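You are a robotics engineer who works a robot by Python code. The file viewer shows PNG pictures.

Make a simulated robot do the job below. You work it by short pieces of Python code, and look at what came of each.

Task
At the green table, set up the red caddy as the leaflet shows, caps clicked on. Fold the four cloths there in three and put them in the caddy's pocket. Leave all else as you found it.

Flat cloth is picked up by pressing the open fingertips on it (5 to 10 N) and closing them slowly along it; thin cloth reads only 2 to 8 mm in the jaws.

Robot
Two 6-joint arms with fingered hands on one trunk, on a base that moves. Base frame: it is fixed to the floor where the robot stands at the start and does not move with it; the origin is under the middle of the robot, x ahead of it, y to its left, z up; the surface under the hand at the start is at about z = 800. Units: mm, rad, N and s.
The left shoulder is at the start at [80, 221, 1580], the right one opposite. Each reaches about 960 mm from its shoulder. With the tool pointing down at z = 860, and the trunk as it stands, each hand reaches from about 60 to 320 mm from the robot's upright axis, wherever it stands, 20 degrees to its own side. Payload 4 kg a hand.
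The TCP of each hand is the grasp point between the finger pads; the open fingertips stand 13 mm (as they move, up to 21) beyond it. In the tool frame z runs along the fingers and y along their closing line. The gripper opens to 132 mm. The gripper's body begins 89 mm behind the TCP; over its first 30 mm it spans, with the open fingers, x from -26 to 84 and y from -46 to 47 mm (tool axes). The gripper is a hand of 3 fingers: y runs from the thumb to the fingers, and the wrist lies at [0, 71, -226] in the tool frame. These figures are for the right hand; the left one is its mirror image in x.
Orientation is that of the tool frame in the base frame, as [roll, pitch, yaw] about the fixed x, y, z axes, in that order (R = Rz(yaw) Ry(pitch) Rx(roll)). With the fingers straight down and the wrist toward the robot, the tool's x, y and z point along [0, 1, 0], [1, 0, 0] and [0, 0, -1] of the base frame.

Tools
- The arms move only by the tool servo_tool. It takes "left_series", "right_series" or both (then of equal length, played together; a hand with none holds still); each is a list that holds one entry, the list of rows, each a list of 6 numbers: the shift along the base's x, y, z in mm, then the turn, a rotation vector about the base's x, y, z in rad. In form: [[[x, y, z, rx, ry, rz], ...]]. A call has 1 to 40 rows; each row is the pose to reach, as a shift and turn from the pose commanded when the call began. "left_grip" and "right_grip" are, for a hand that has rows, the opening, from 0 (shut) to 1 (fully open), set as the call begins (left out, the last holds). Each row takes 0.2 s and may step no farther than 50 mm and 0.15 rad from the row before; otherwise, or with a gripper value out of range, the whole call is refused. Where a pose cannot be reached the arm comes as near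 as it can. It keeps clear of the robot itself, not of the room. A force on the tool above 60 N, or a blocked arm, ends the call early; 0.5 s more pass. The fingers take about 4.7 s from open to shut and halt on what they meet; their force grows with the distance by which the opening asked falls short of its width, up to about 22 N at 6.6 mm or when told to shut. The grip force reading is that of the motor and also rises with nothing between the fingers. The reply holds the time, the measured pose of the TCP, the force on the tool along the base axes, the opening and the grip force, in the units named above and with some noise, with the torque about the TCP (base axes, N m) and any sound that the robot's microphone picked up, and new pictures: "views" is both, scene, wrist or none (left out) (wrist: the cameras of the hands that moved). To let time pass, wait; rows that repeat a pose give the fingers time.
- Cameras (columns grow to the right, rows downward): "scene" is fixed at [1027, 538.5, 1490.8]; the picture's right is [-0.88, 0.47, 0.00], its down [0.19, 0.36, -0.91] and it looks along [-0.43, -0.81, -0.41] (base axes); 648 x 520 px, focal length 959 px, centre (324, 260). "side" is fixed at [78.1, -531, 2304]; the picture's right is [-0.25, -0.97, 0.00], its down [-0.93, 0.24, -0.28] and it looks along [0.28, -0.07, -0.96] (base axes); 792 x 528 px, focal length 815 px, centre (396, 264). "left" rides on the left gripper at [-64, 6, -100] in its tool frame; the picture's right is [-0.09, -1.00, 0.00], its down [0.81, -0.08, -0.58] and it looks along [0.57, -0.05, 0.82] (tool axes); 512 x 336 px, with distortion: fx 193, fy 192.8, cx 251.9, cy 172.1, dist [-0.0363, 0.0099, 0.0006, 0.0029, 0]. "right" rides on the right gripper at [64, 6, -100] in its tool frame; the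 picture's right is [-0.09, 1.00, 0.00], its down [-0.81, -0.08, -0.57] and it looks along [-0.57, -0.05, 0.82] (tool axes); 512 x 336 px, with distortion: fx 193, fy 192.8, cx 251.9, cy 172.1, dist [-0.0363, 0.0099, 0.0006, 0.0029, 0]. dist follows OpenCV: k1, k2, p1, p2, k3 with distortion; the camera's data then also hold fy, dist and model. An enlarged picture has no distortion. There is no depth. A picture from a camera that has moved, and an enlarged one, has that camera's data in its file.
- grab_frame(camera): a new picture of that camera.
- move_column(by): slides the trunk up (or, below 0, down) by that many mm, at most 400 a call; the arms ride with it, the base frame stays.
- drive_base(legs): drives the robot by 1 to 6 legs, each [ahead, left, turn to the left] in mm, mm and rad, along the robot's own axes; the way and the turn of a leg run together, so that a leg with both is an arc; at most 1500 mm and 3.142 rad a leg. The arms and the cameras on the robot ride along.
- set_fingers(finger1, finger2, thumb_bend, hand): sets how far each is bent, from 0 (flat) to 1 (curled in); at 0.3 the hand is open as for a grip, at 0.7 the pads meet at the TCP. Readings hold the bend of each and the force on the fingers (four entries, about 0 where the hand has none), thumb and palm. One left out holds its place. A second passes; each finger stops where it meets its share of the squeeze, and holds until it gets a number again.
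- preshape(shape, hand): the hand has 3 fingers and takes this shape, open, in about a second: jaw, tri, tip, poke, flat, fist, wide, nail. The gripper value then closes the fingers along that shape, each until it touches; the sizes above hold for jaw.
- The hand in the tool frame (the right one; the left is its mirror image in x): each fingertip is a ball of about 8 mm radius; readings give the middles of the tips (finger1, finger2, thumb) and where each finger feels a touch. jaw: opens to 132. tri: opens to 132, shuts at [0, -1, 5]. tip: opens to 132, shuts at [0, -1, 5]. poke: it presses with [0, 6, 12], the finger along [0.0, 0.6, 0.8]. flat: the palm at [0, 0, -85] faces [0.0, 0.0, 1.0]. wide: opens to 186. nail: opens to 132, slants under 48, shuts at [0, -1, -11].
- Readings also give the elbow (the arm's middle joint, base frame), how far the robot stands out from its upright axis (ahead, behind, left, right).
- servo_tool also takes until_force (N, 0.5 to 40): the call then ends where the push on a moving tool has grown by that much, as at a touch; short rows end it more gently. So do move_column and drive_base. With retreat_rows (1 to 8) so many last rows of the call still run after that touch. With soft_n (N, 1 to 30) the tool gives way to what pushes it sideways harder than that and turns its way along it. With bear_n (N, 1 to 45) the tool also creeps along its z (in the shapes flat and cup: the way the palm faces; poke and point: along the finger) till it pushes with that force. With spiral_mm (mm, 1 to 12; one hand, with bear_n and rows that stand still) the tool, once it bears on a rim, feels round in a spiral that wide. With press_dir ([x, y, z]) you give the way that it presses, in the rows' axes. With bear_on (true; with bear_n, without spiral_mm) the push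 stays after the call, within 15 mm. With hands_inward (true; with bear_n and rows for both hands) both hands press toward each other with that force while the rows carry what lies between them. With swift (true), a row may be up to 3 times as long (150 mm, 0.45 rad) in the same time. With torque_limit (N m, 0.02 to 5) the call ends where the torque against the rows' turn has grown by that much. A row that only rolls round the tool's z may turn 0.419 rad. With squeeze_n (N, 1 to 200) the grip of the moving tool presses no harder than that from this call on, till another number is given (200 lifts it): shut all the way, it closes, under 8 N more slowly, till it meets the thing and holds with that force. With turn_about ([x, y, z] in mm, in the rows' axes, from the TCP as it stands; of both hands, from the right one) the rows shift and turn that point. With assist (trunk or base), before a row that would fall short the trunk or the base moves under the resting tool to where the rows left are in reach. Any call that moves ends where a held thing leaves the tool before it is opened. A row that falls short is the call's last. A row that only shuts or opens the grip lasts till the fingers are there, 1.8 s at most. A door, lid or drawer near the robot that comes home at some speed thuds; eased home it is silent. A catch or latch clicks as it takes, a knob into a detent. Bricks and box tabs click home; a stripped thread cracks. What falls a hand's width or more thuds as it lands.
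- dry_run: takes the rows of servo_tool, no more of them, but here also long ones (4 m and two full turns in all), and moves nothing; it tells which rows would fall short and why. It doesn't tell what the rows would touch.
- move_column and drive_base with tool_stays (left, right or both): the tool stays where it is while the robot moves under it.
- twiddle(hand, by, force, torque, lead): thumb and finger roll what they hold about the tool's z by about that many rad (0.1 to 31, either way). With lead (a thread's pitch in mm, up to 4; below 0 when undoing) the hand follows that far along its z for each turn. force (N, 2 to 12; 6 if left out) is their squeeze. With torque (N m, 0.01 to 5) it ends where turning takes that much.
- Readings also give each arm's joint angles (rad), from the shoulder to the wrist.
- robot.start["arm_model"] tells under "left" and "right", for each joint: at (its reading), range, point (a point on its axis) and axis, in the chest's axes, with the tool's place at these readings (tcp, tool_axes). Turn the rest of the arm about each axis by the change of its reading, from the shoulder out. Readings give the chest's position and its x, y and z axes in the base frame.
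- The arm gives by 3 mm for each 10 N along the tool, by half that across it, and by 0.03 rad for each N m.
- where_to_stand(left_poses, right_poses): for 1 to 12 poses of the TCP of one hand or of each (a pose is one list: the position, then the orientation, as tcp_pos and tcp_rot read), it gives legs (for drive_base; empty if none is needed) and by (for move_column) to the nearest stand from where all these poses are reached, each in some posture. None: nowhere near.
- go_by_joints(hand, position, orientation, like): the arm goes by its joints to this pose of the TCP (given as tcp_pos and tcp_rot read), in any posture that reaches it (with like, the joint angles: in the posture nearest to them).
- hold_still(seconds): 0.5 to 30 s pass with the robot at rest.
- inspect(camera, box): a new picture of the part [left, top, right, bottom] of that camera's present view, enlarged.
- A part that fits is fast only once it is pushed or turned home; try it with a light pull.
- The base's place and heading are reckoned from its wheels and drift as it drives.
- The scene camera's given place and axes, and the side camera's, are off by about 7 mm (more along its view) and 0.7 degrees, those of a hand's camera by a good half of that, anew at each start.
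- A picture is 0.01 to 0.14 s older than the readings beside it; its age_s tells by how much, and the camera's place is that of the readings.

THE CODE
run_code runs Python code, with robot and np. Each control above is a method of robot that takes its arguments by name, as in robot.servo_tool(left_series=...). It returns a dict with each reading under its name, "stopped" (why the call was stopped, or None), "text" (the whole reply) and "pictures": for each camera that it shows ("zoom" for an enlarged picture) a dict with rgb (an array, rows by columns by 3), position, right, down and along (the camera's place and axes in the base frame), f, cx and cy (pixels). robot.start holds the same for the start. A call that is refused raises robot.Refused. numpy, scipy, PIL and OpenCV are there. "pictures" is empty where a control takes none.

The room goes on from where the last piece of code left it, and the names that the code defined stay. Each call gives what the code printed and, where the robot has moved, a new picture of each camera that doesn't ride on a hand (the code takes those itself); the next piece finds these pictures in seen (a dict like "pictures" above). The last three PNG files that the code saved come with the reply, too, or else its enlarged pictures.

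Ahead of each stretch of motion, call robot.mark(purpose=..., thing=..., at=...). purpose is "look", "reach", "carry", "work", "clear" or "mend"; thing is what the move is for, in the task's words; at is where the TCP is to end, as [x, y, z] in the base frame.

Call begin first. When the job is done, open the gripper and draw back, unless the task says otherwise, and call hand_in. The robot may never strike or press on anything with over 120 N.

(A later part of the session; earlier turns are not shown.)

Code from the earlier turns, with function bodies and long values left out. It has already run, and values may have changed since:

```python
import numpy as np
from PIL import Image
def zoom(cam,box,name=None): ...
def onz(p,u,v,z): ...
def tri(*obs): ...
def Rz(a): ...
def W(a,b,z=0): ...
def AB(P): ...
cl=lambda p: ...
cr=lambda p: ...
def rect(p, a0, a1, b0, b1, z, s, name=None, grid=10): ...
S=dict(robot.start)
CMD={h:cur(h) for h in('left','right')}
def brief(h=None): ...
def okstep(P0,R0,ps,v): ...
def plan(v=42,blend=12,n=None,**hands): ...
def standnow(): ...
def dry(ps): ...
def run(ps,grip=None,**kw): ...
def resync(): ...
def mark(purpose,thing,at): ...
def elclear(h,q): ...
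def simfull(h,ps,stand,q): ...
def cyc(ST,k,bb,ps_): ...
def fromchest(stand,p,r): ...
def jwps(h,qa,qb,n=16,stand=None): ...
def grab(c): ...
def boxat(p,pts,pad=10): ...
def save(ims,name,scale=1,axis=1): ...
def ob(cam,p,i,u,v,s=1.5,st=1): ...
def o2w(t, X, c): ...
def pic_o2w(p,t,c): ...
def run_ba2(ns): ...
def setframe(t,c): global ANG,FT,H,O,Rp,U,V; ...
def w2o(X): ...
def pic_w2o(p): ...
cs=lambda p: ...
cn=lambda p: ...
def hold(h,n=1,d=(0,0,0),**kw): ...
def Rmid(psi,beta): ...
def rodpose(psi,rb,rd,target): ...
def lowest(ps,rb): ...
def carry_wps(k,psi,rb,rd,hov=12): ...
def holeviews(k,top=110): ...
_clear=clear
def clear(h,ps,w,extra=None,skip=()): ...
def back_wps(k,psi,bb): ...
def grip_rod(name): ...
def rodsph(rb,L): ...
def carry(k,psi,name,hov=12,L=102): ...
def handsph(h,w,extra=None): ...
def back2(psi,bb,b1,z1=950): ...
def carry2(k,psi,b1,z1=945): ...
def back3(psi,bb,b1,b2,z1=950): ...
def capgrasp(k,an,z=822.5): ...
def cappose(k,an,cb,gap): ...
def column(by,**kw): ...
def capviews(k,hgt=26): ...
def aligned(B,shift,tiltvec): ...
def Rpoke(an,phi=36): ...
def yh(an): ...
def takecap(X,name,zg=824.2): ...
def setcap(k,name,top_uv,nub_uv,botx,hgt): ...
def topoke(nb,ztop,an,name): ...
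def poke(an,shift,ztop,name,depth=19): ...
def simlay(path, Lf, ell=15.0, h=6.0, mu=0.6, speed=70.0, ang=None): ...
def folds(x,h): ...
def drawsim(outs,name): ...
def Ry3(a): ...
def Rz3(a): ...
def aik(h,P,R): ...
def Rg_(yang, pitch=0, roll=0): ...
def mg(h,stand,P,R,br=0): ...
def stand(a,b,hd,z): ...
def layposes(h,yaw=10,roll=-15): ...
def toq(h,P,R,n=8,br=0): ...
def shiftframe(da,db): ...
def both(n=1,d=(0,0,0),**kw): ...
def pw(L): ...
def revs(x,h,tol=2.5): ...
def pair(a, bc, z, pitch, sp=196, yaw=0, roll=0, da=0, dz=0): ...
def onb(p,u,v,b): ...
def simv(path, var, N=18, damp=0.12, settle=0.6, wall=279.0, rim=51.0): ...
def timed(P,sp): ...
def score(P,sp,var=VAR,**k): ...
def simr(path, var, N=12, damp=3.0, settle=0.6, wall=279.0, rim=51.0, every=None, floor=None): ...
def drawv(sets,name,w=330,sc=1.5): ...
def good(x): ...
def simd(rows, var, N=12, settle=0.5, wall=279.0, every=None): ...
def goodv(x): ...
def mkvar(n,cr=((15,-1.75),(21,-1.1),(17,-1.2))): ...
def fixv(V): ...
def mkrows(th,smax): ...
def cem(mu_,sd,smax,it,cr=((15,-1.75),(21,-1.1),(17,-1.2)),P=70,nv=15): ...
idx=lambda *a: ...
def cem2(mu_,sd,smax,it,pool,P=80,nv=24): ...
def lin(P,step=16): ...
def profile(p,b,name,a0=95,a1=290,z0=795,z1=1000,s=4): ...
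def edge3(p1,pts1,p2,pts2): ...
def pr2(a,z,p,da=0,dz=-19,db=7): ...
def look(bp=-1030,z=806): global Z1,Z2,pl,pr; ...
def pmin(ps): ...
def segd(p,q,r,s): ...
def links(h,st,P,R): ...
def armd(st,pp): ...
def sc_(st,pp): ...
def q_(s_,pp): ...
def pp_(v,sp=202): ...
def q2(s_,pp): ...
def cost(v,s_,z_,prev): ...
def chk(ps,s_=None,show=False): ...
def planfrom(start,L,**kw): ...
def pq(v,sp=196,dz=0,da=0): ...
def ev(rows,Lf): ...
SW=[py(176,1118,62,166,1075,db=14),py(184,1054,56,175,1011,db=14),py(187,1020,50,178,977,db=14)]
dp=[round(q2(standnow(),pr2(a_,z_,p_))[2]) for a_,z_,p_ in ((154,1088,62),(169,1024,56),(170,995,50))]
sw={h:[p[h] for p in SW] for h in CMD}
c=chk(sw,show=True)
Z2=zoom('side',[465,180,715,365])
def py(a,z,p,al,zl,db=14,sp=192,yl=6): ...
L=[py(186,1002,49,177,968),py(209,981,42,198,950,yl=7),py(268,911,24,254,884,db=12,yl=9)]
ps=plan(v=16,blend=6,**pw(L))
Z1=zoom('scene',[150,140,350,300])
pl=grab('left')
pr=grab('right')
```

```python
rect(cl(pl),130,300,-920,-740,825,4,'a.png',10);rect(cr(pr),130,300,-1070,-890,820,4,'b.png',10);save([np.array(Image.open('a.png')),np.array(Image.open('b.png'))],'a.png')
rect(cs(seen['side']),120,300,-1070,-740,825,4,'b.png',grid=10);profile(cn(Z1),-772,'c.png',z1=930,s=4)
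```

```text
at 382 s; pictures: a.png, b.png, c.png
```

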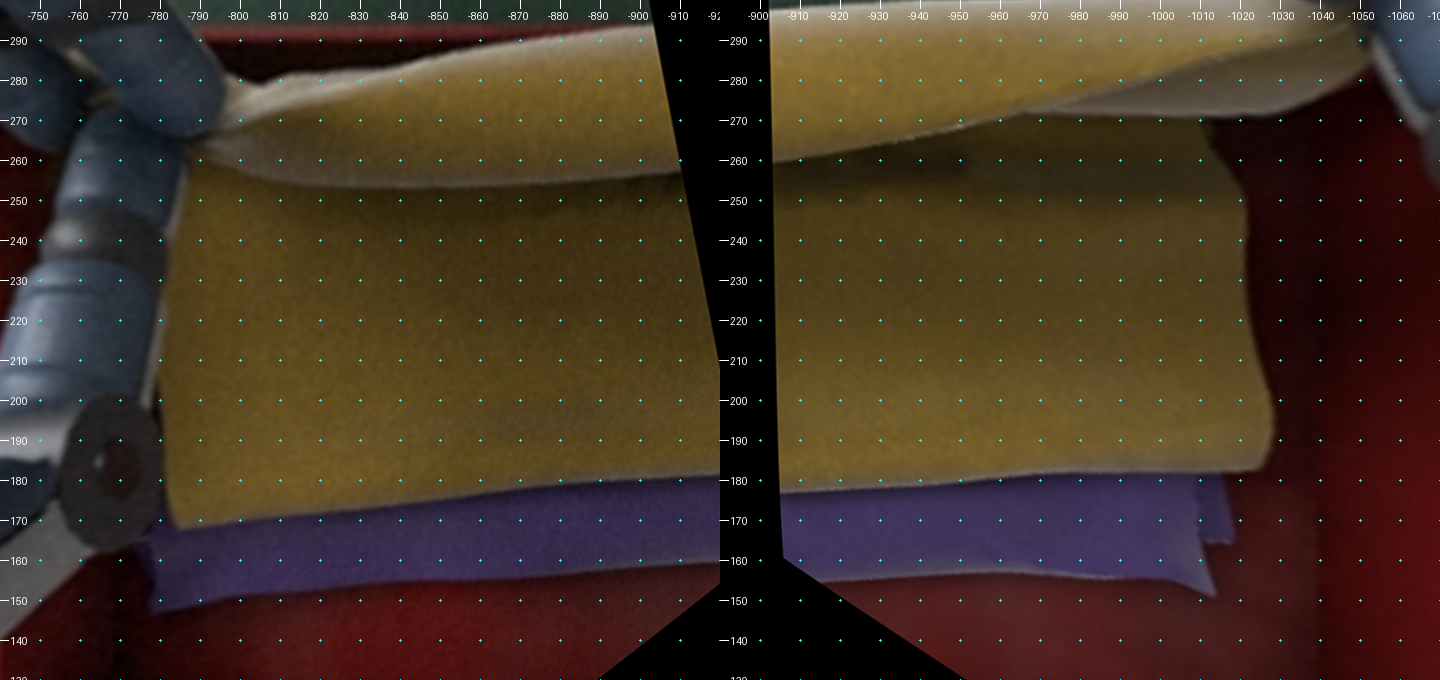

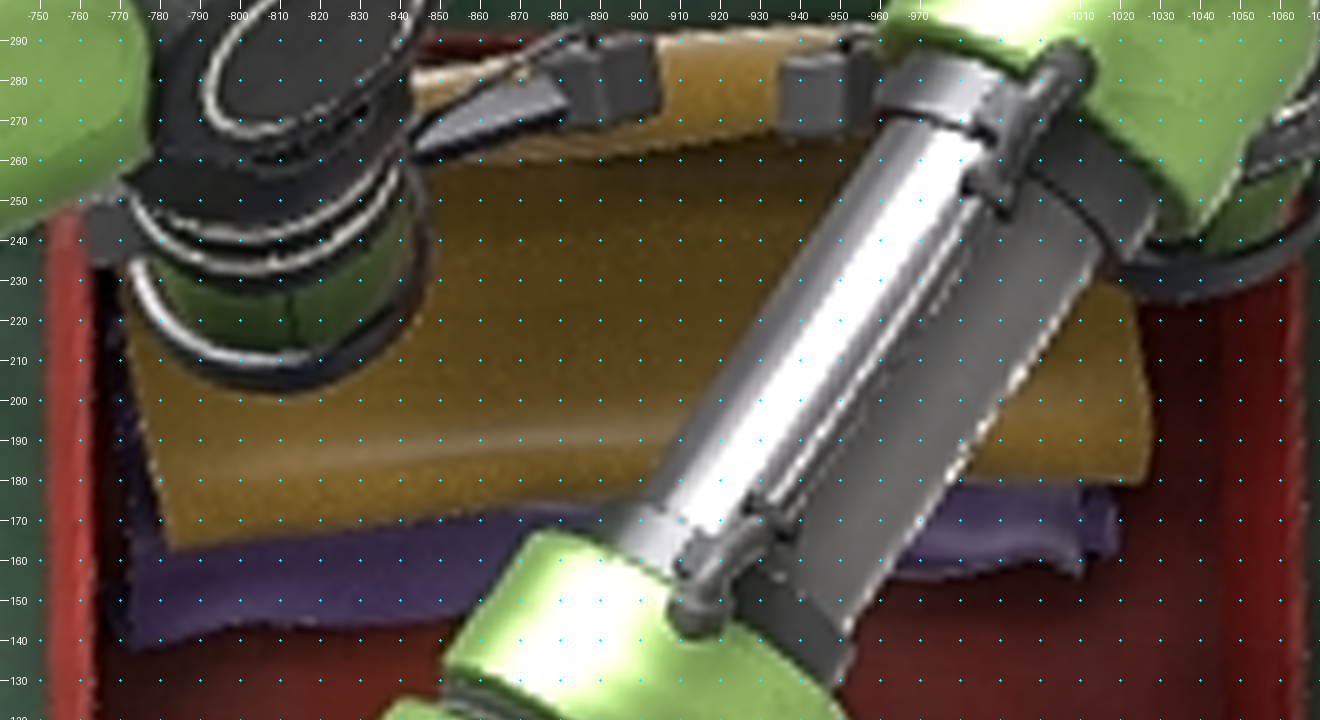

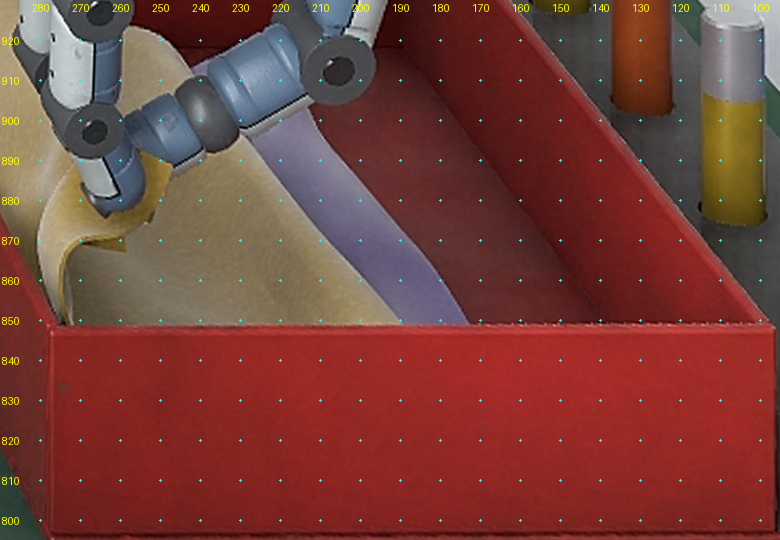

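```python
def pz(a,z,al,zl,p,pr_=None,rr=-5,yr=4,yl=10,db=11,sp=191):
    return {'left':(W(al,-903+sp/2+db,zl),Rg_(yl,p,-9)),'right':(W(a,-903-sp/2+db,z),Rg_(yr,p if pr_ is None else pr_,rr))}
for rr in (-5,-10,0):
  for yr in (4,-6,14):
    print(rr,yr,[np.round(q2(standnow(),pz(171,868,173,866,2,p_,rr,yr)),2) for p_ in (2,6,10)])
```

```text
-5 4 [array([  0.43,  -0.01, 177.  ]), array([  0.43,   0.02, 183.83]), array([  0.43,   0.06, 191.2 ])]
-5 -6 [array([  0.43,  -0.06, 185.05]), array([  0.43,  -0.03, 191.96]), array([  0.43,  -0.  , 199.23])]
-5 14 [array([  0.43,   0.06, 169.65]), array([  0.43,   0.09, 176.55]), array([  0.43,   0.13, 184.06])]
-10 4 [array([  0.43,   0.01, 163.62]), array([  0.43,   0.04, 170.36]), array([  0.43,   0.08, 177.54])]
-10 -6 [array([  0.43,  -0.04, 171.96]), array([  0.43,  -0.01, 178.69]), array([  0.43,   0.02, 186.04])]
-10 14 [array([  0.43,   0.07, 156.09]), array([  0.43,   0.11, 162.72]), array([  0.43,   0.15, 169.99])]
0 4 [array([  0.43,  -0.02, 189.92]), array([  0.43,   0.  , 196.76]), array([  0.43,   0.03, 204.27])]
0 -6 [array([  0.43,  -0.07, 197.7 ]), array([  0.43,  -0.05, 204.52]), array([  0.43,  -0.03, 211.81])]
0 14 [array([  0.43,   0.04, 182.81]), array([  0.43,   0.07, 189.89]), array([  0.43,   0.1 , 197.57])]
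at 382 s; pictures: none, as the robot has not moved
```

```python
L=[pz(266,897,252,874,22,22,-8,5),pz(246,881,236,868,17,18,-8,7),pz(215,873,210,868,11,13,-9,9),pz(190,870,188,868,6,9,-9,10),pz(172,867,174,866,3,7,-9,10)]
ps=plan(v=13,blend=8,**pw(L));print(chk(ps),[clear(h,ps[h],0) for h in ps])
L2=[pz(176,854,178,857,2,6,-9,10),pz(185,845,187,850,1,5,-9,10)]
p2=planfrom(L[-1],L2,v=9,blend=4);print(chk(p2),[_clear(h,p2[h],0) for h in ps])
mark('work','yellow cloth',L2[-1]['right'][0])
run({h:ps[h]+p2[h] for h in ps});brief()
Z1=zoom('scene',[170,170,310,280]);pl=grab('left');pr=grab('right');save([pl,pr],'c.png',1.6);save([Z1],'b.png',1.4)
rect(cl(pl),130,300,-920,-740,830,4,'a.png',10);A=np.array(Image.open('a.png'));rect(cr(pr),130,300,-1070,-890,825,4,'a.png',10);save([A,np.array(Image.open('a.png'))],'a.png')
```

```text
{'n': 11, 'l': (np.float64(0.44), 10), 'r': (np.float64(0.09), 10), 'd': (163, 0)} [{'wF': (17, 1.25, 28), 'wL': (15, 10.0, 27)}, {'wF': (23, 2.75, 18)}]
{'n': 5, 'l': (np.float64(0.29), 4), 'r': (np.float64(0.1), 0), 'd': (168, 0)} [{'wL': (8, 3, 25)}, {'table': (29, 4, 18)}]
t=386.4 stop=None
left: ab=[ 186.91 -795.66  849.7 ] F=[0.1, 0.9, 0.0] M=[-0.16, 0.01, 0.01] w=0.0 gf=22.0 ff=[0.0, 0.0, 0.1, 0.0, 0.0, 0.0] tips=[[-13.0, 3.5, 4.5], [12.4, 5.2, 5.2], [-0.1, -4.7, 3.1]] q=[-0.649, 0.614, 0.0, 0.778, 0.716, -1.536, 1.094]
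right: ab=[ 185.05 -986.92  845.8 ] F=[0.0, 0.4, 0.5] M=[-0.04, 0.0, 0.0] w=0.0 gf=21.6 ff=[0.0, 0.0, 0.0, 0.0, 0.0, 0.0] tips=[[11.9, 2.3, 4.7], [-13.4, 5.9, 4.6], [-0.2, -5.3, 1.9]] q=[0.173, 0.415, 0.0, 1.107, -0.562, -1.878, -0.773]
at 388 s; pictures: scene, side, c.png, b.png, a.png
```

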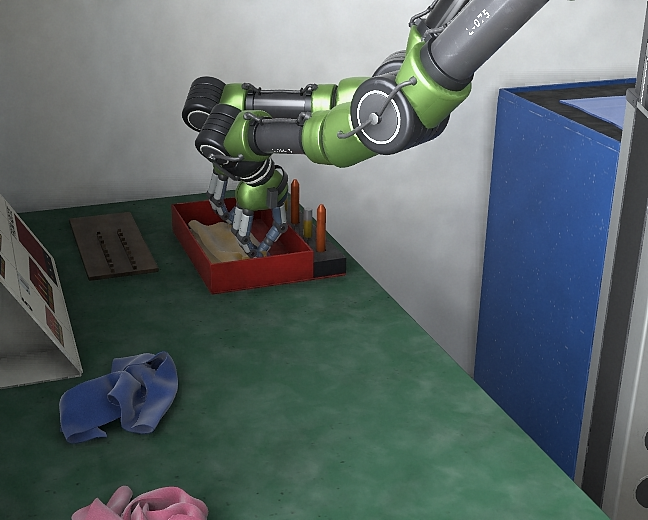

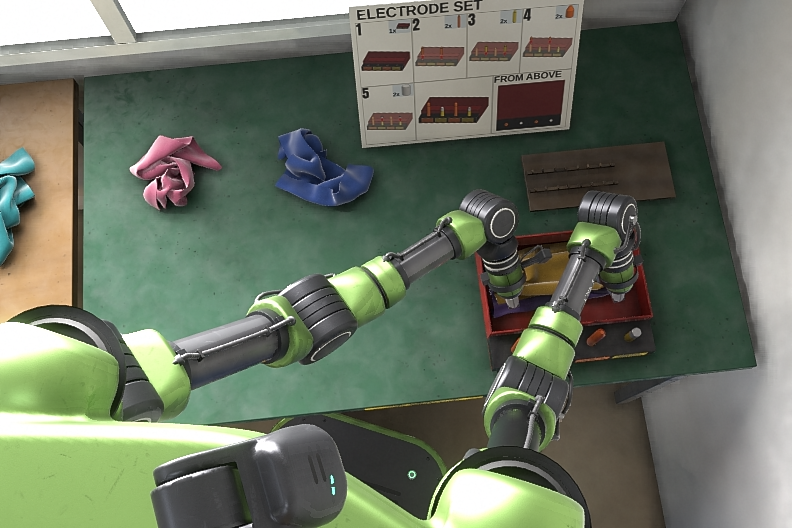

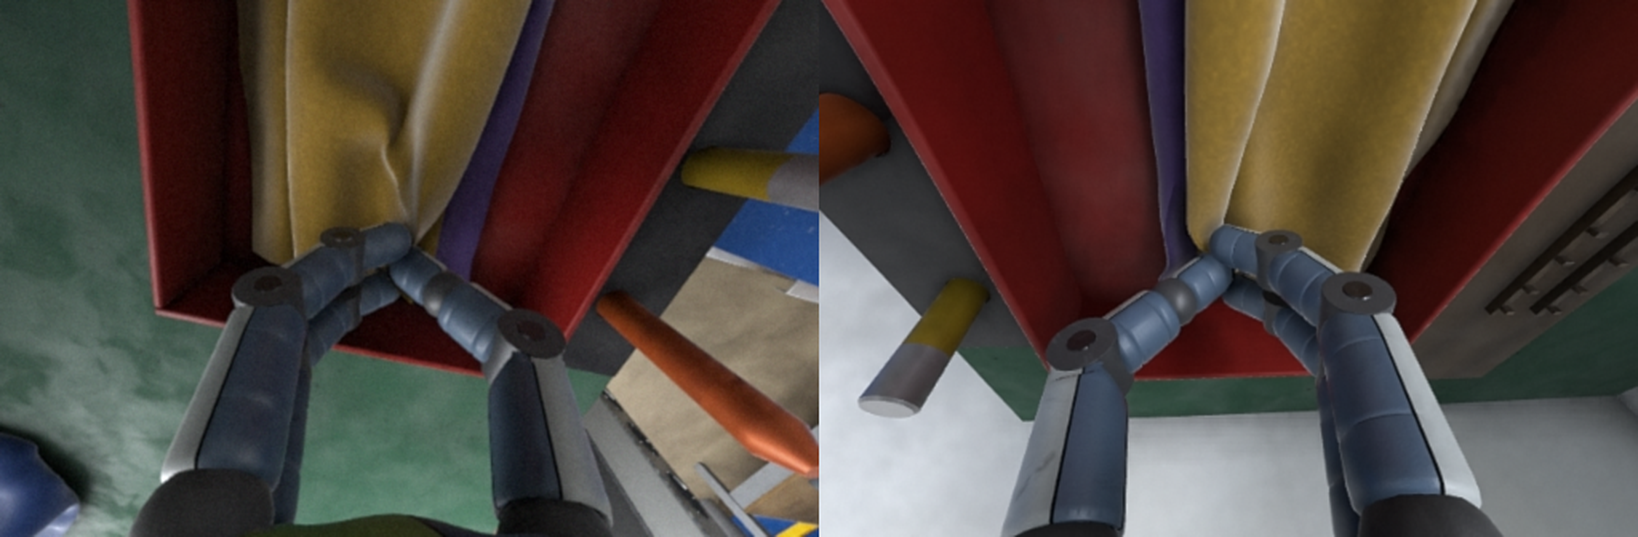

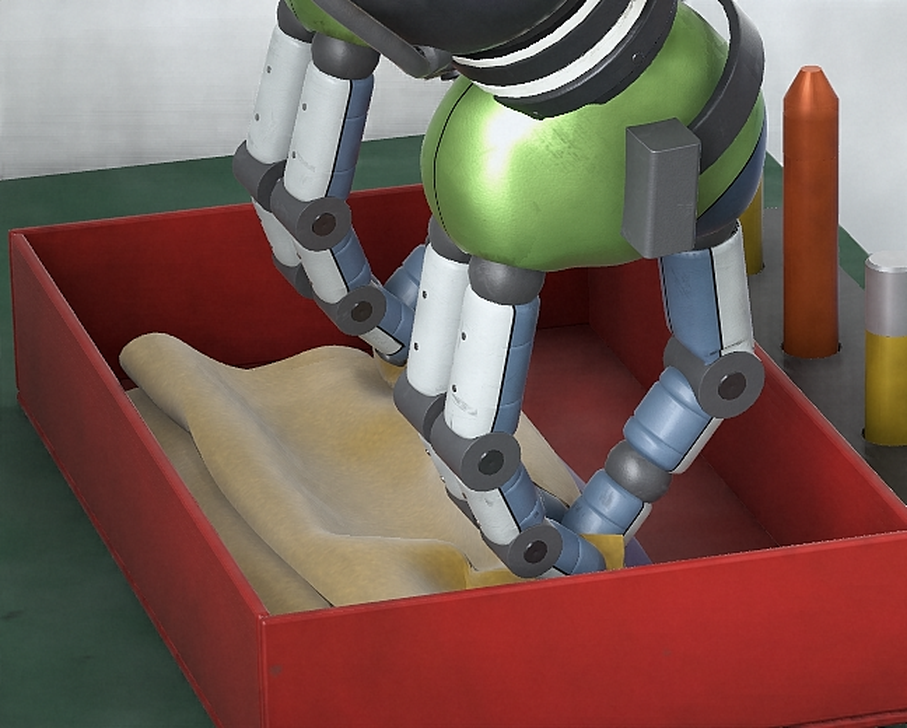

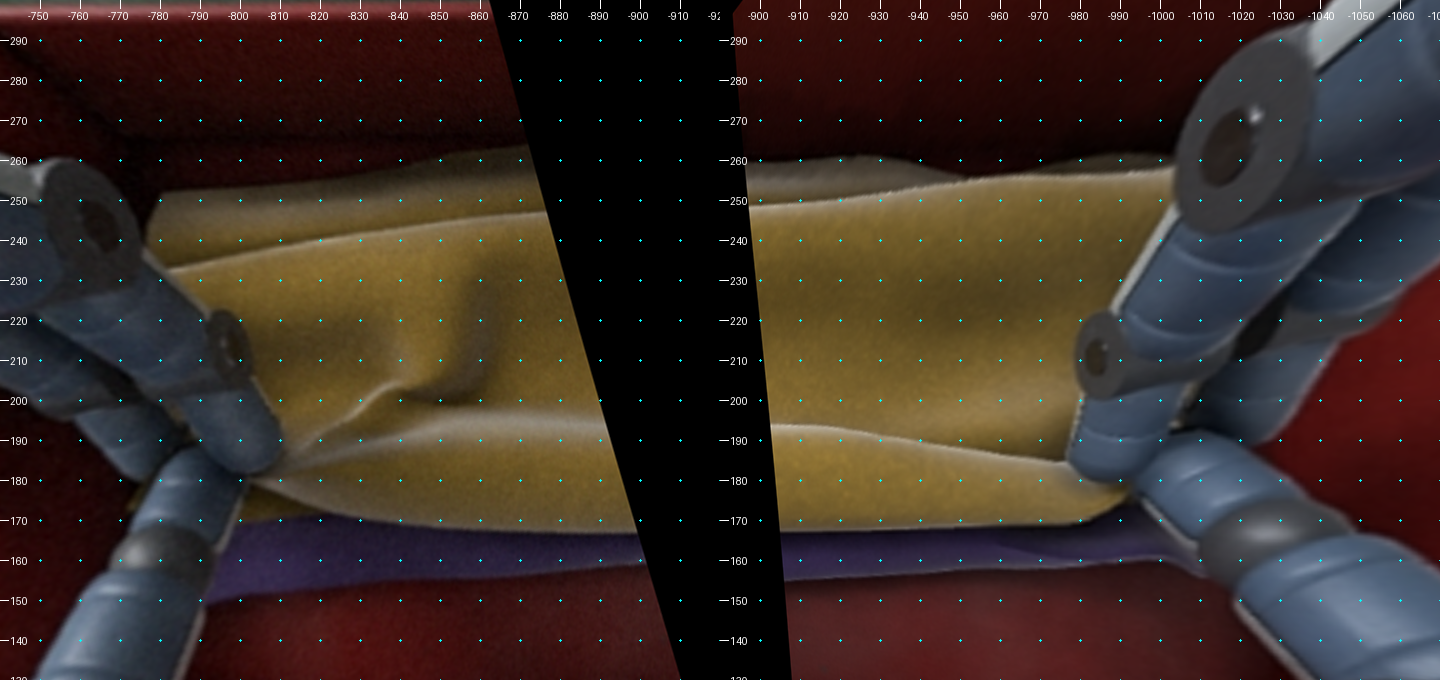

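```python
L=[pz(179,846,181,851,1,5,-9,10),pz(174,850,176,855,1,5,-9,10),pz(173,858,175,862,2,6,-9,10)]
ps=plan(v=5,blend=3,**pw(L));print(chk(ps),[clear(h,ps[h],25) for h in ps])
L2=[pz(190,905,190,905,20,20,-9,8),pz(200,965,200,965,42,42,-9,4,6,db=11,sp=200)]
p2=planfrom(L[-1],L2,v=30,blend=20);print(chk(p2),[_clear(h,p2[h],25) for h in ps])
mark('clear','yellow cloth',L2[-1]['right'][0])
run({h:ps[h]+p2[h] for h in ps},grip={'left':0.19,'right':0.19});brief()
look(-1028,820)
```

```text
{'n': 6, 'l': (np.float64(0.3), 0), 'r': (np.float64(0.1), 5), 'd': (168, 5)} [{'wL': (7, 0.0, 25)}, {'wN': (27, 1.5, 32)}]
{'n': 9, 'l': (np.float64(0.41), 8), 'r': (np.float64(0.1), 0), 'd': (149, 8)} [{'wL': (14, 0, 27)}, {}]
t=392.7 stop=None
left: ab=[ 199.65 -791.58  965.  ] F=[-0.4, 1.4, -1.2] M=[-0.26, -0.19, -0.09] w=24.9 gf=0.0 ff=[0.0, 0.0, 0.0, 0.0, 0.0, 0.0] tips=[[-11.9, 21.2, 6.5], [12.6, 20.5, 4.8], [-1.0, -20.6, 4.4]] q=[-0.906, 0.403, 0.0, 1.428, 0.023, -1.604, 1.398]
right: ab=[ 199.79 -991.65  965.3 ] F=[-0.3, -0.9, -0.4] M=[0.06, -0.1, 0.11] w=25.5 gf=0.0 ff=[0.0, 0.0, 0.0, 0.1, 0.2, 0.0] tips=[[11.4, 20.9, 4.9], [-11.5, 20.7, 4.4], [-0.1, -22.2, 4.4]] q=[0.367, 0.162, 0.0, 1.775, -0.127, -1.765, -0.859]
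at 393 s; pictures: scene, side, b.png, a.png, c.png
```

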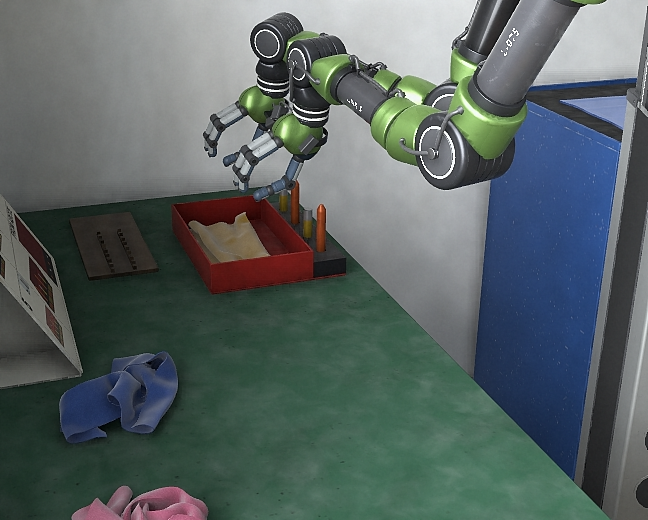

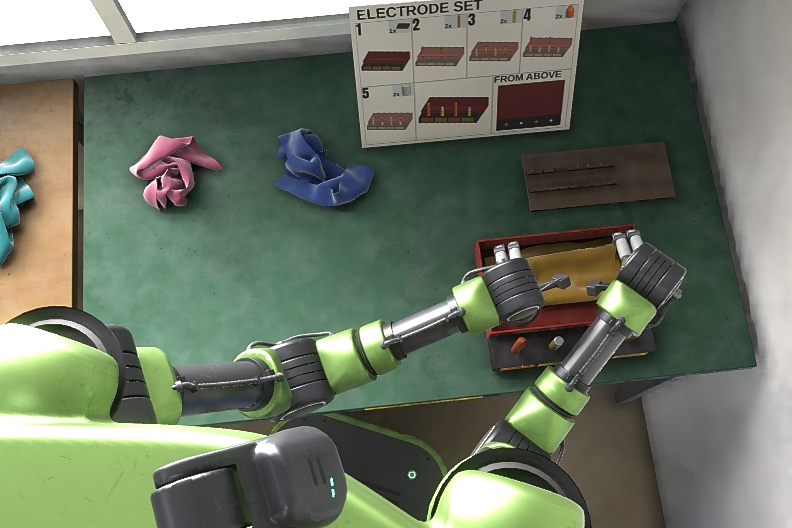

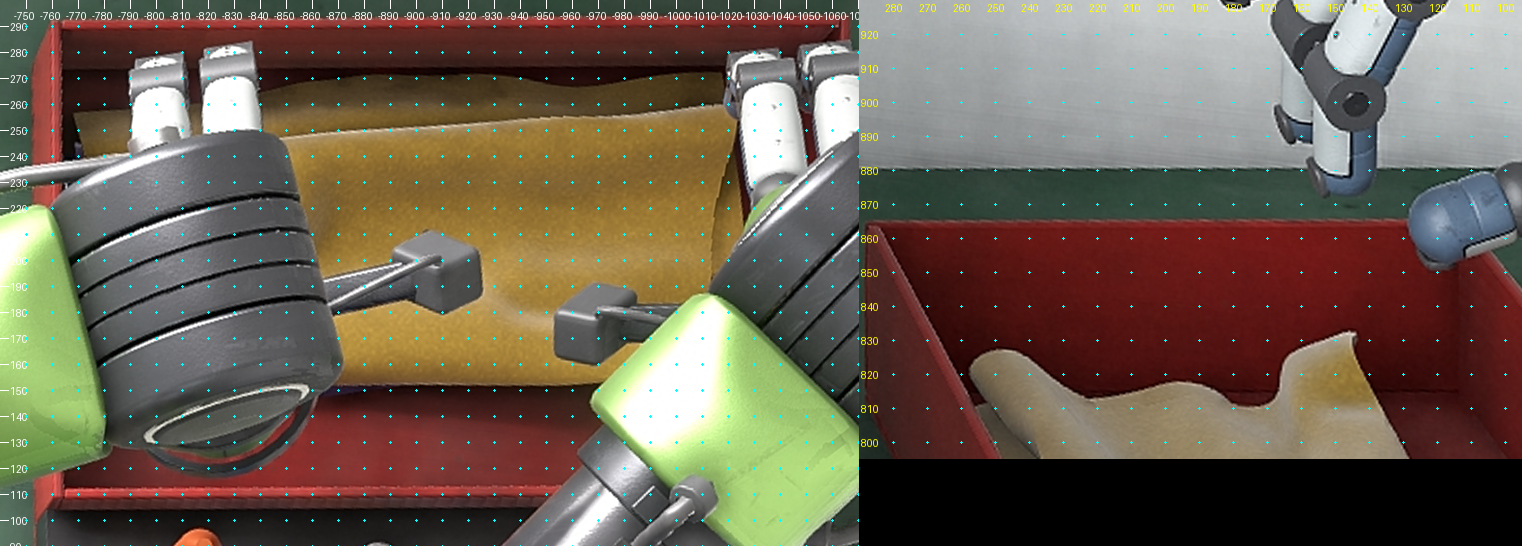

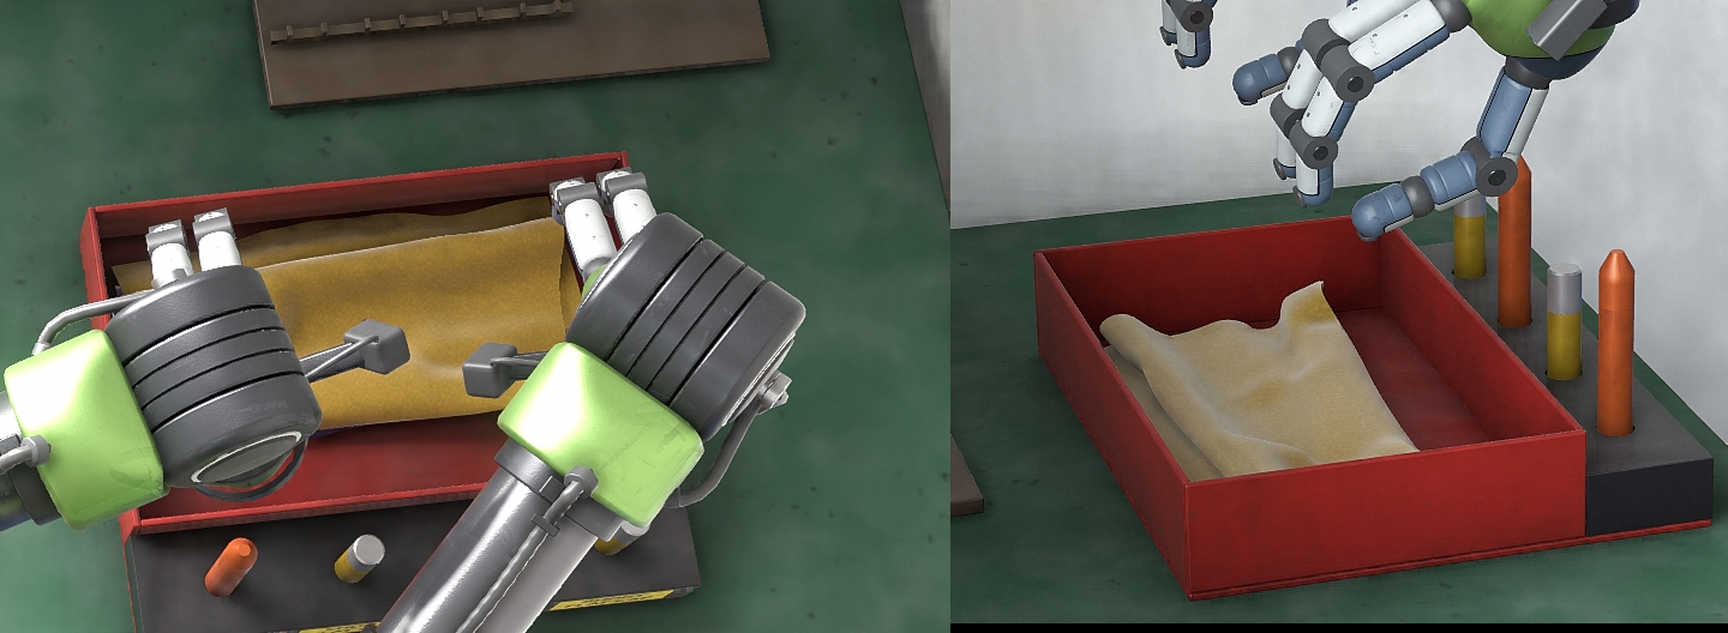

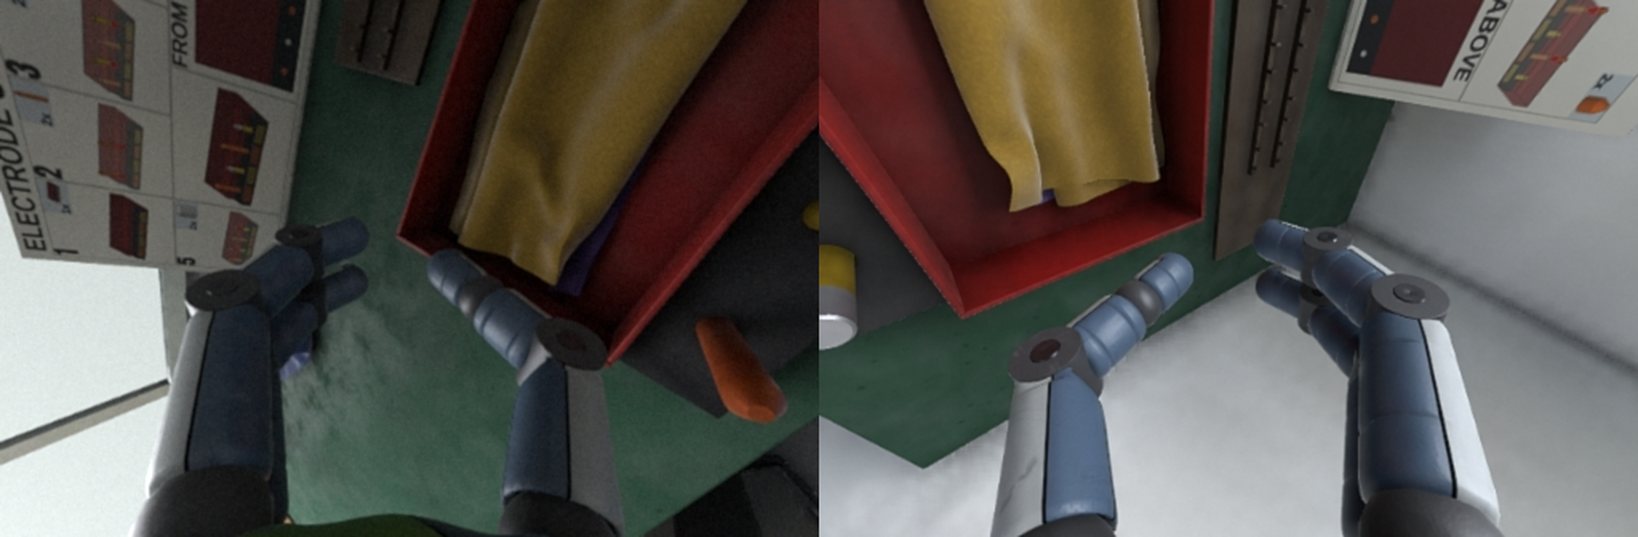

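```python
Bs=zoom('side',[262,115,388,220]);Bn=zoom('scene',[45,335,195,455]);Ps=zoom('side',[118,120,232,220]);Pn=zoom('scene',[60,465,220,520])
save([Bs,Bn],'a.png',1.3);save([Ps,Pn],'b.png',1.3)
print([p['rgb'].shape for p in (Bs,Bn,Ps,Pn)])
```

```text
[(528, 792, 3), (520, 648, 3), (528, 792, 3), (520, 648, 3)]
at 393 s; pictures: a.png, b.png
```

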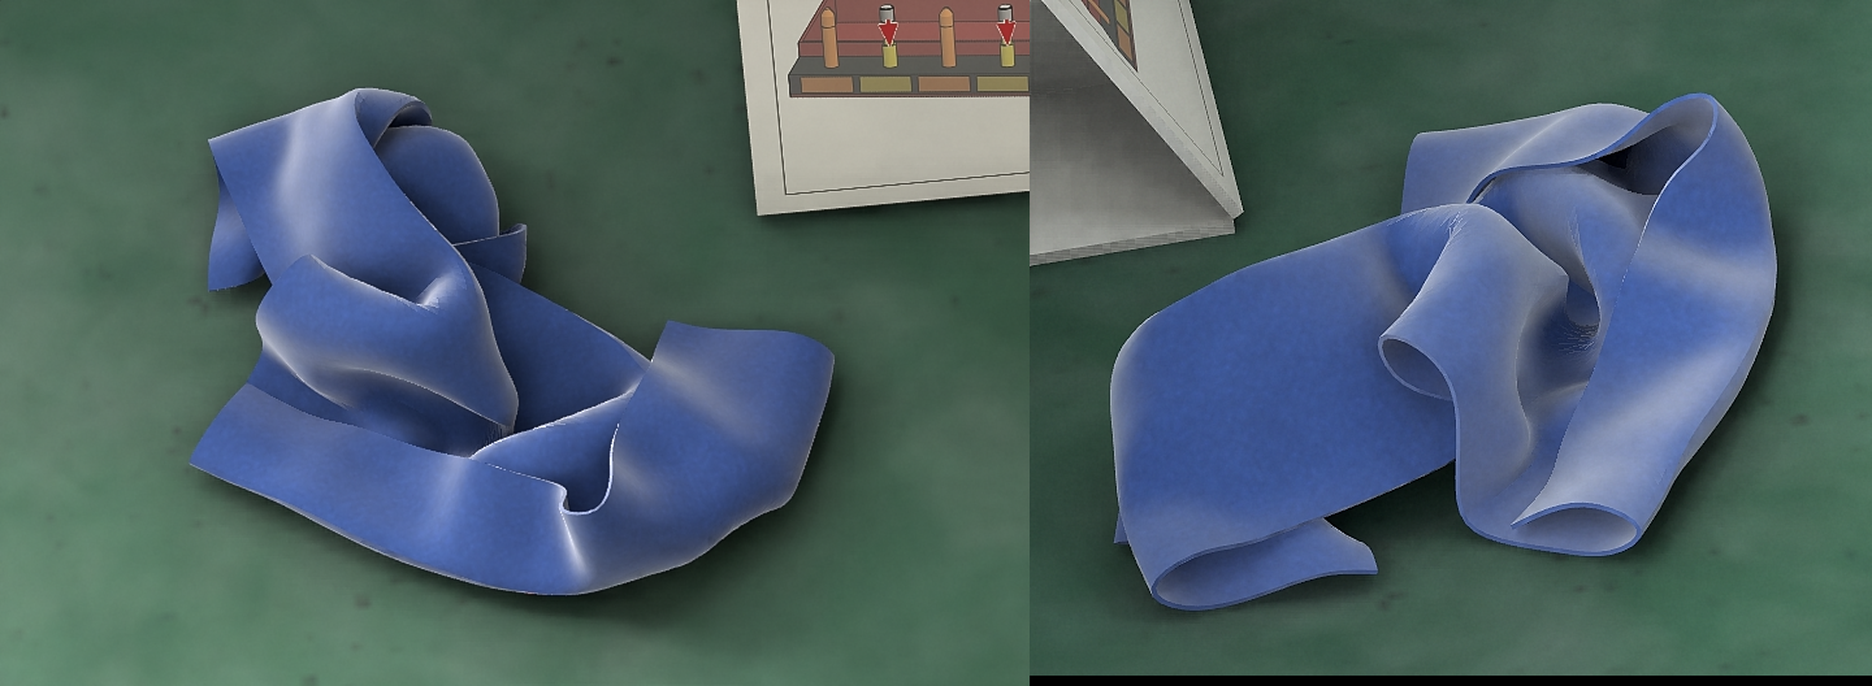

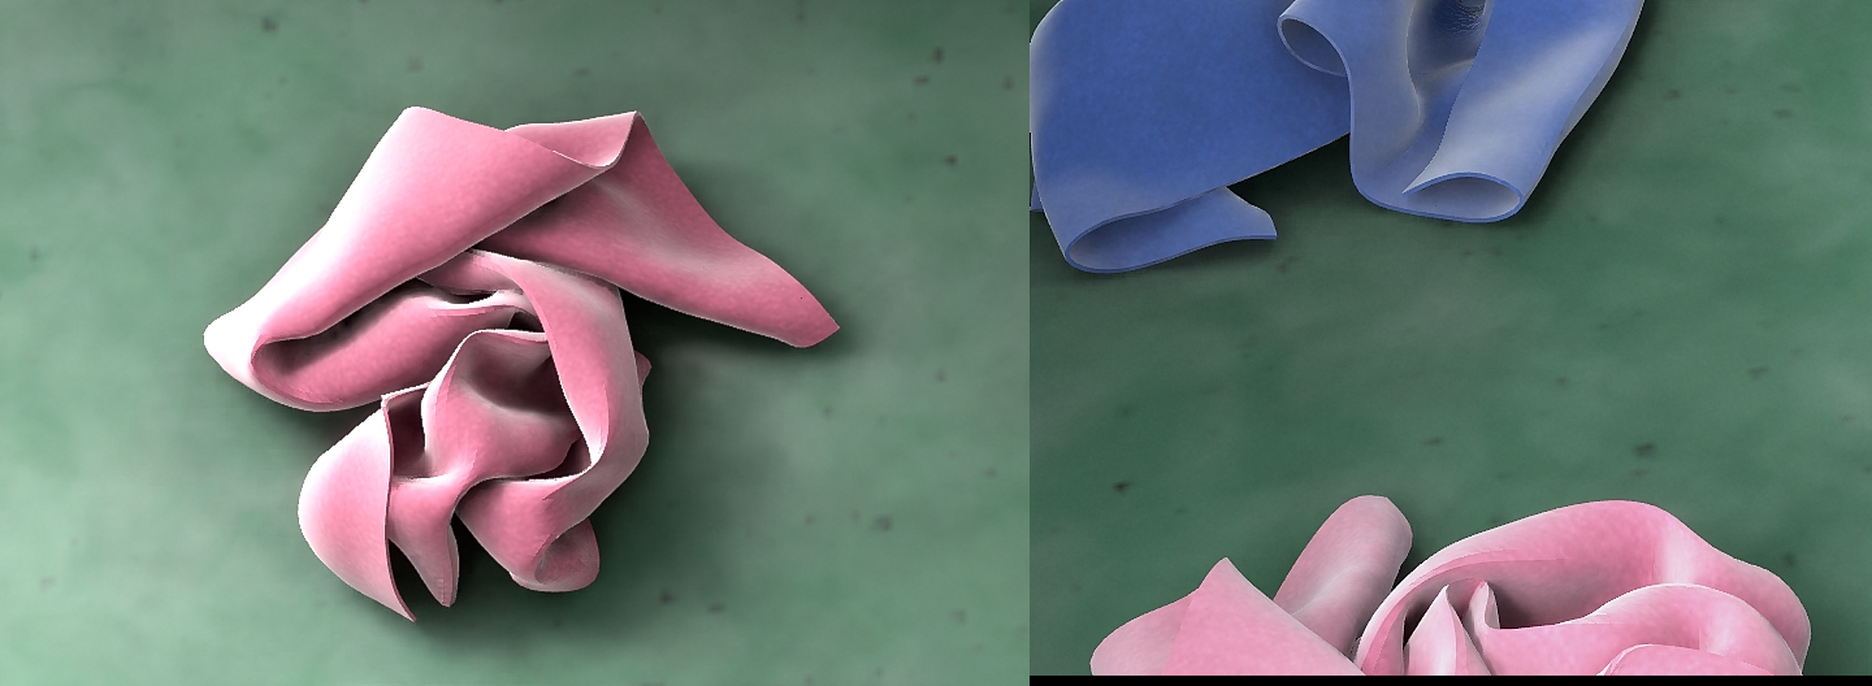

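```python
for nm,(u,v),(u2,v2) in (('C1',(247,383),(1512,524)),('fold',(192,464),(1638,528)),('C3',(210,290),(1377,572)),('loop',(590,512),(1708,97)),('e',(470,457),(1645,222))):
    X,e=tri((cs(Bs),u/1.3,v/1.3),(cn(Bn),(u2-1030)/1.3,v2/1.3));print(nm,AB(X),e)
rect(cs(Bs),380,620,-590,-350,815,4,'a.png',20)
for p_ in (0,5,10,20):
    print(p_,[round(mg('left',standnow(),W(458,-400,818),Rz(np.radians(y_))@Rg_(0,p_,0)),2) for y_ in (0,-15,-30,-45)])
```

```text
C1 [ 475.98 -397.75  805.1 ] [0.1, 0.1]
fold [ 450.05 -380.    809.4 ] [0.4, 0.4]
C3 [ 507.76 -388.37  805.2 ] [0.2, 0.2]
loop [ 407.02 -500.15  848.6 ] [0.9, 0.9]
e [ 431.05 -465.33  837.9 ] [0.4, 0.4]
0 [np.float64(0.04), np.float64(0.01), np.float64(0.02), np.float64(0.08)]
5 [np.float64(0.09), np.float64(0.08), np.float64(0.08), np.float64(0.11)]
10 [np.float64(0.1), np.float64(0.08), np.float64(0.09), np.float64(0.13)]
20 [np.float64(0.18), np.float64(0.17), np.float64(0.18), np.float64(0.21)]
at 393 s; pictures: a.png
```

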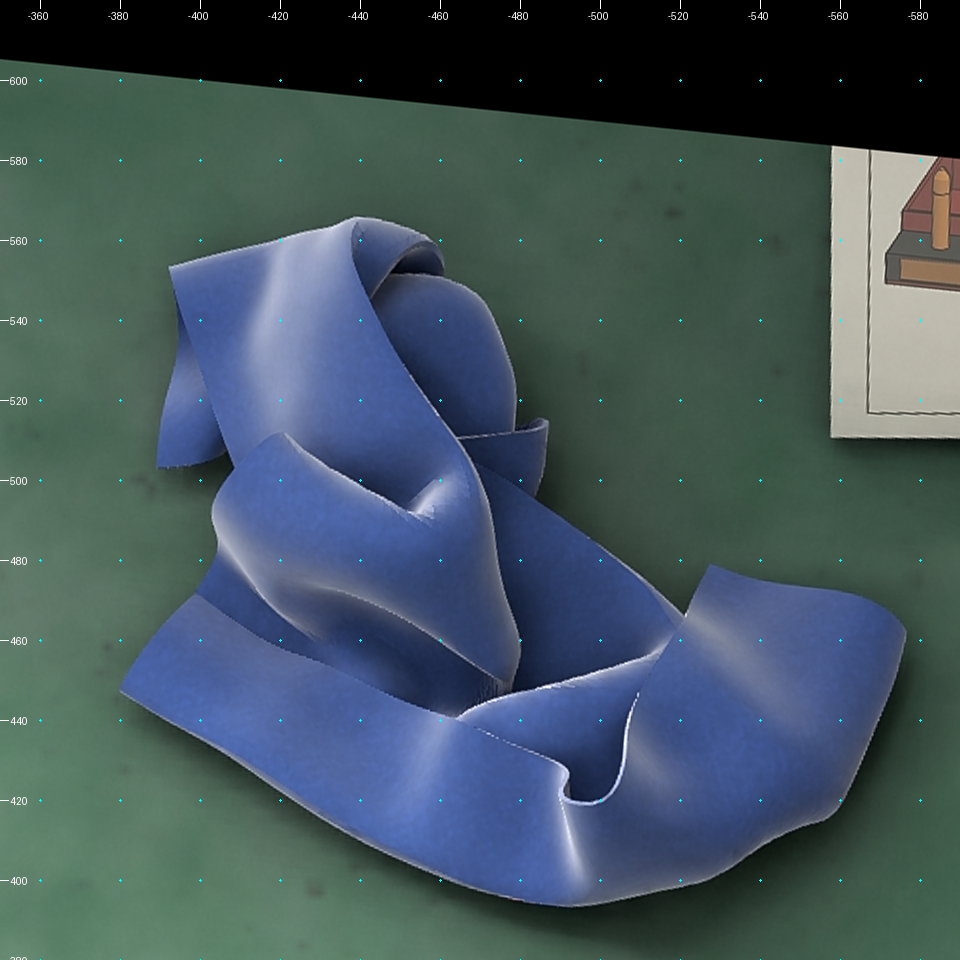

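```python
def Rh(yaw,pitch=0,roll=0): return Rz(np.radians(yaw))@Rg_(0,pitch,roll)
G=(W(447.2,-402.4,824),Rh(-35,4))
ps=plan(v=42,blend=50,left=[(W(290,-600,965),Rh(-10,38,-4)),(W(425,-415,915),Rh(-30,22)),(W(443,-400,868),Rh(-35,12))]);print(chk(ps),clear('left',ps['left'],29))
mark('reach','blue cloth',G[0])
run(ps,grip={'left':0.215});brief('left')
pl=grab('left');rect(cl(pl),400,540,-480,-340,810,5,'a.png',10);save([pl],'b.png',2)
```

```text
{'n': 14, 'l': (np.float64(-0.12), 10), 'r': (np.float64(0.25), 0), 'd': (165, 0)} {}
t=394.8 stop=None
left: ab=[ 327.99 -549.36  947.9 ] F=[0.2, 0.5, -0.6] M=[-0.13, -0.05, -0.03] w=28.4 gf=0.0 ff=[0.0, 0.0, 0.0, 0.1, 0.0, 0.0] tips=[[-11.3, 22.3, 6.6], [11.9, 22.0, 5.1], [0.3, -23.1, 4.1]] q=[-0.34, 0.098, 0.0, 1.845, 0.103, -2.009, 0.517]
at 395 s; pictures: scene, side, a.png, b.png
```

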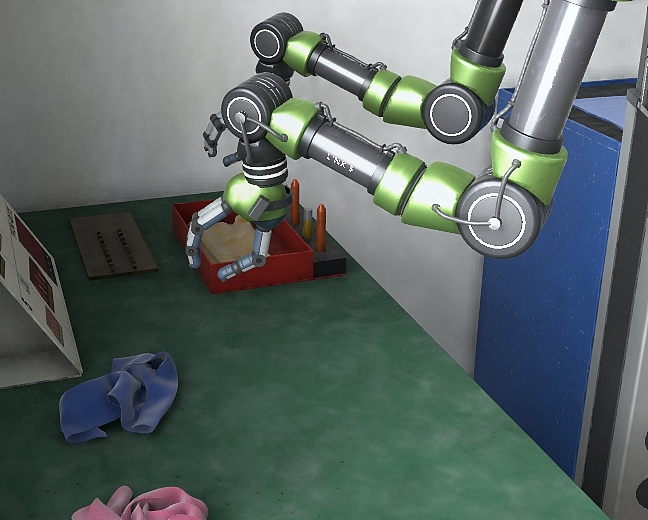

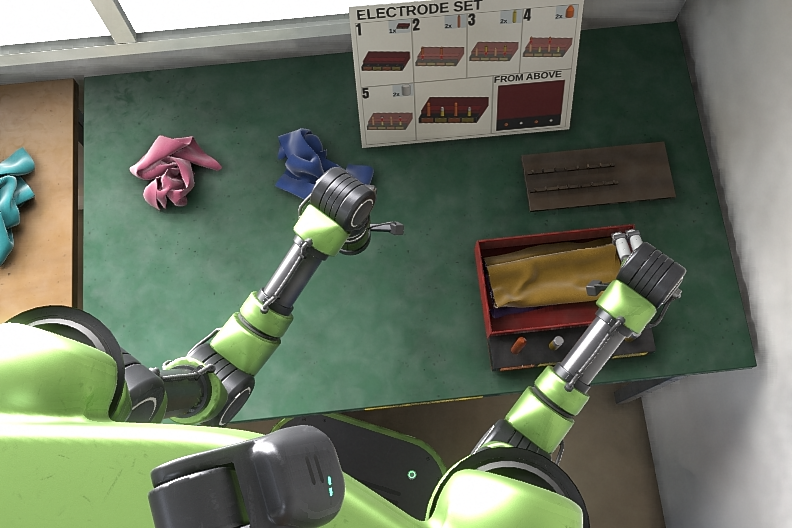

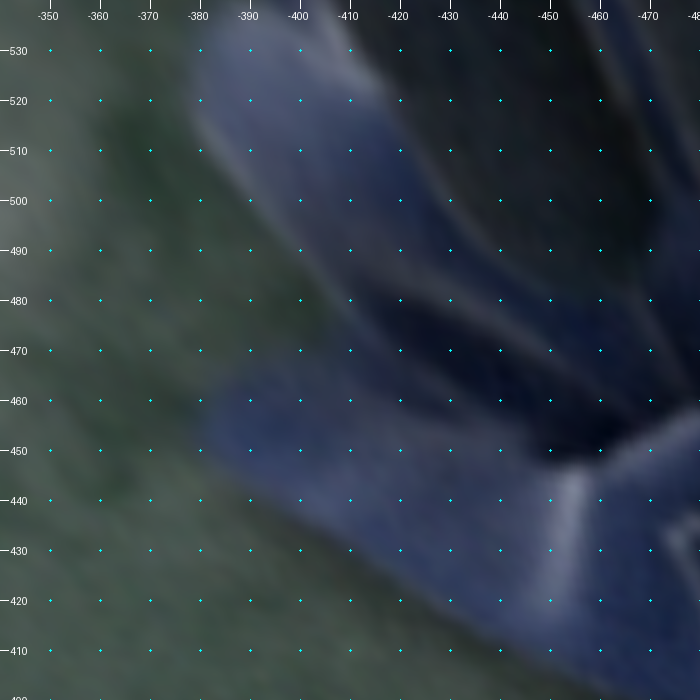

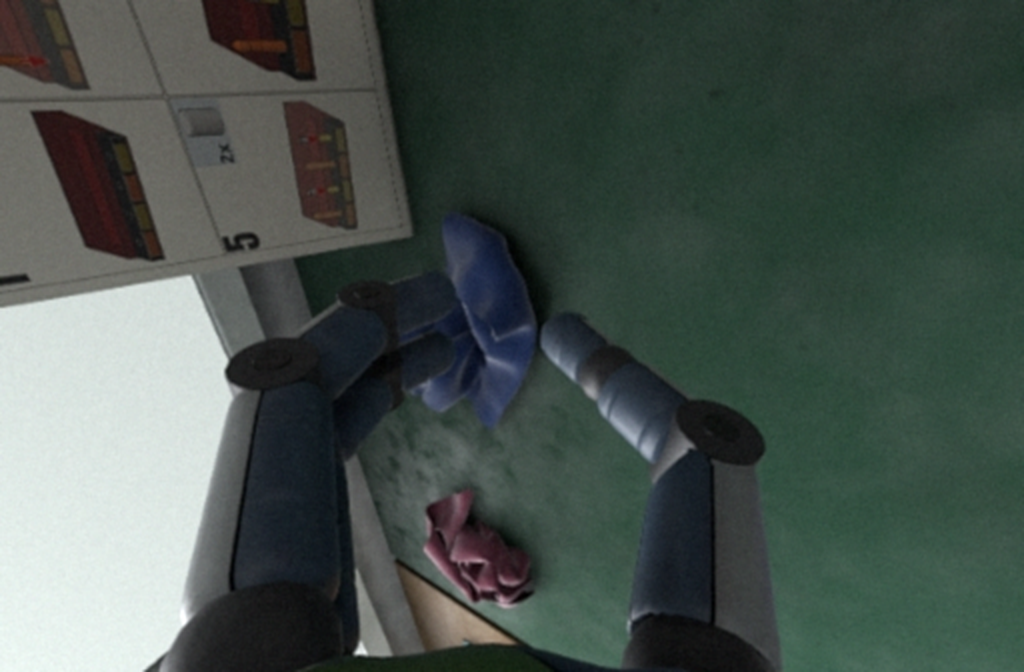

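```python
print(S['text'][-600:]);resync()
def go(ps,mmin=0.02,**kw):
    c=chk(ps);print(c)
    assert c['l'][0]>=mmin or 'left' not in ps,'left margin'
    assert c['r'][0]>=mmin or 'right' not in ps,'right margin'
    assert c['d'][0]>=116,'arms near'
    return run(ps,**kw)
for z_ in (915,890,868,845,824,816):
    print(z_,[(p_,round(float(mg('left',standnow(),W(443,-400,z_),Rh(-35,p_))),2)) for p_ in (0,4,10,16,22,30,38)])
```

```text
_bend: [0.62, 0.62, 0.62]
right_finger forces: [0.0, 0.0, 0.0, 0.0, 0.0, 0.0]
right_fingertips: [[11.4, 20.9, 4.9], [-11.5, 20.7, 4.4], [-0.1, -22.2, 4.4]]
right_joint angles: [0.367, 0.162, 0.0, 1.773, -0.127, -1.765, -0.86]
right_elbow: [86.0, -695.0, 1092.0]
left joints allow a turn about the tool's z of: [0.0, -2.443]
trunk travel left (down, up): [-708.0, 132.0]
robot x, y, heading: [73.0, -388.5, -0.547]
stands out: [630.0, 290.0, 310.0, 440.0]
chest position: [75.4, -389.4, 1455.8]
chest axes: [[0.8535, -0.5211, -0.0021], [0.5211, 0.8535, 0.0008], [0.0013, -0.0018, 1.0]]
stops so far: 1
915 [(0, -0.3), (4, -0.28), (10, -0.23), (16, -0.17), (22, -0.1), (30, 0.02), (38, 0.15)]
890 [(0, -0.22), (4, -0.2), (10, -0.16), (16, -0.1), (22, -0.03), (30, 0.09), (38, 0.22)]
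868 [(0, -0.15), (4, -0.14), (10, -0.09), (16, -0.04), (22, 0.04), (30, 0.15), (38, 0.29)]
845 [(0, -0.07), (4, -0.06), (10, -0.02), (16, 0.03), (22, 0.1), (30, 0.22), (38, 0.36)]
824 [(0, 0.02), (4, 0.02), (10, 0.05), (16, 0.1), (22, 0.17), (30, 0.28), (38, 0.42)]
816 [(0, 0.06), (4, 0.05), (10, 0.07), (16, 0.12), (22, 0.19), (30, 0.31), (38, 0.44)]
at 395 s; pictures: none, as the robot has not moved
```

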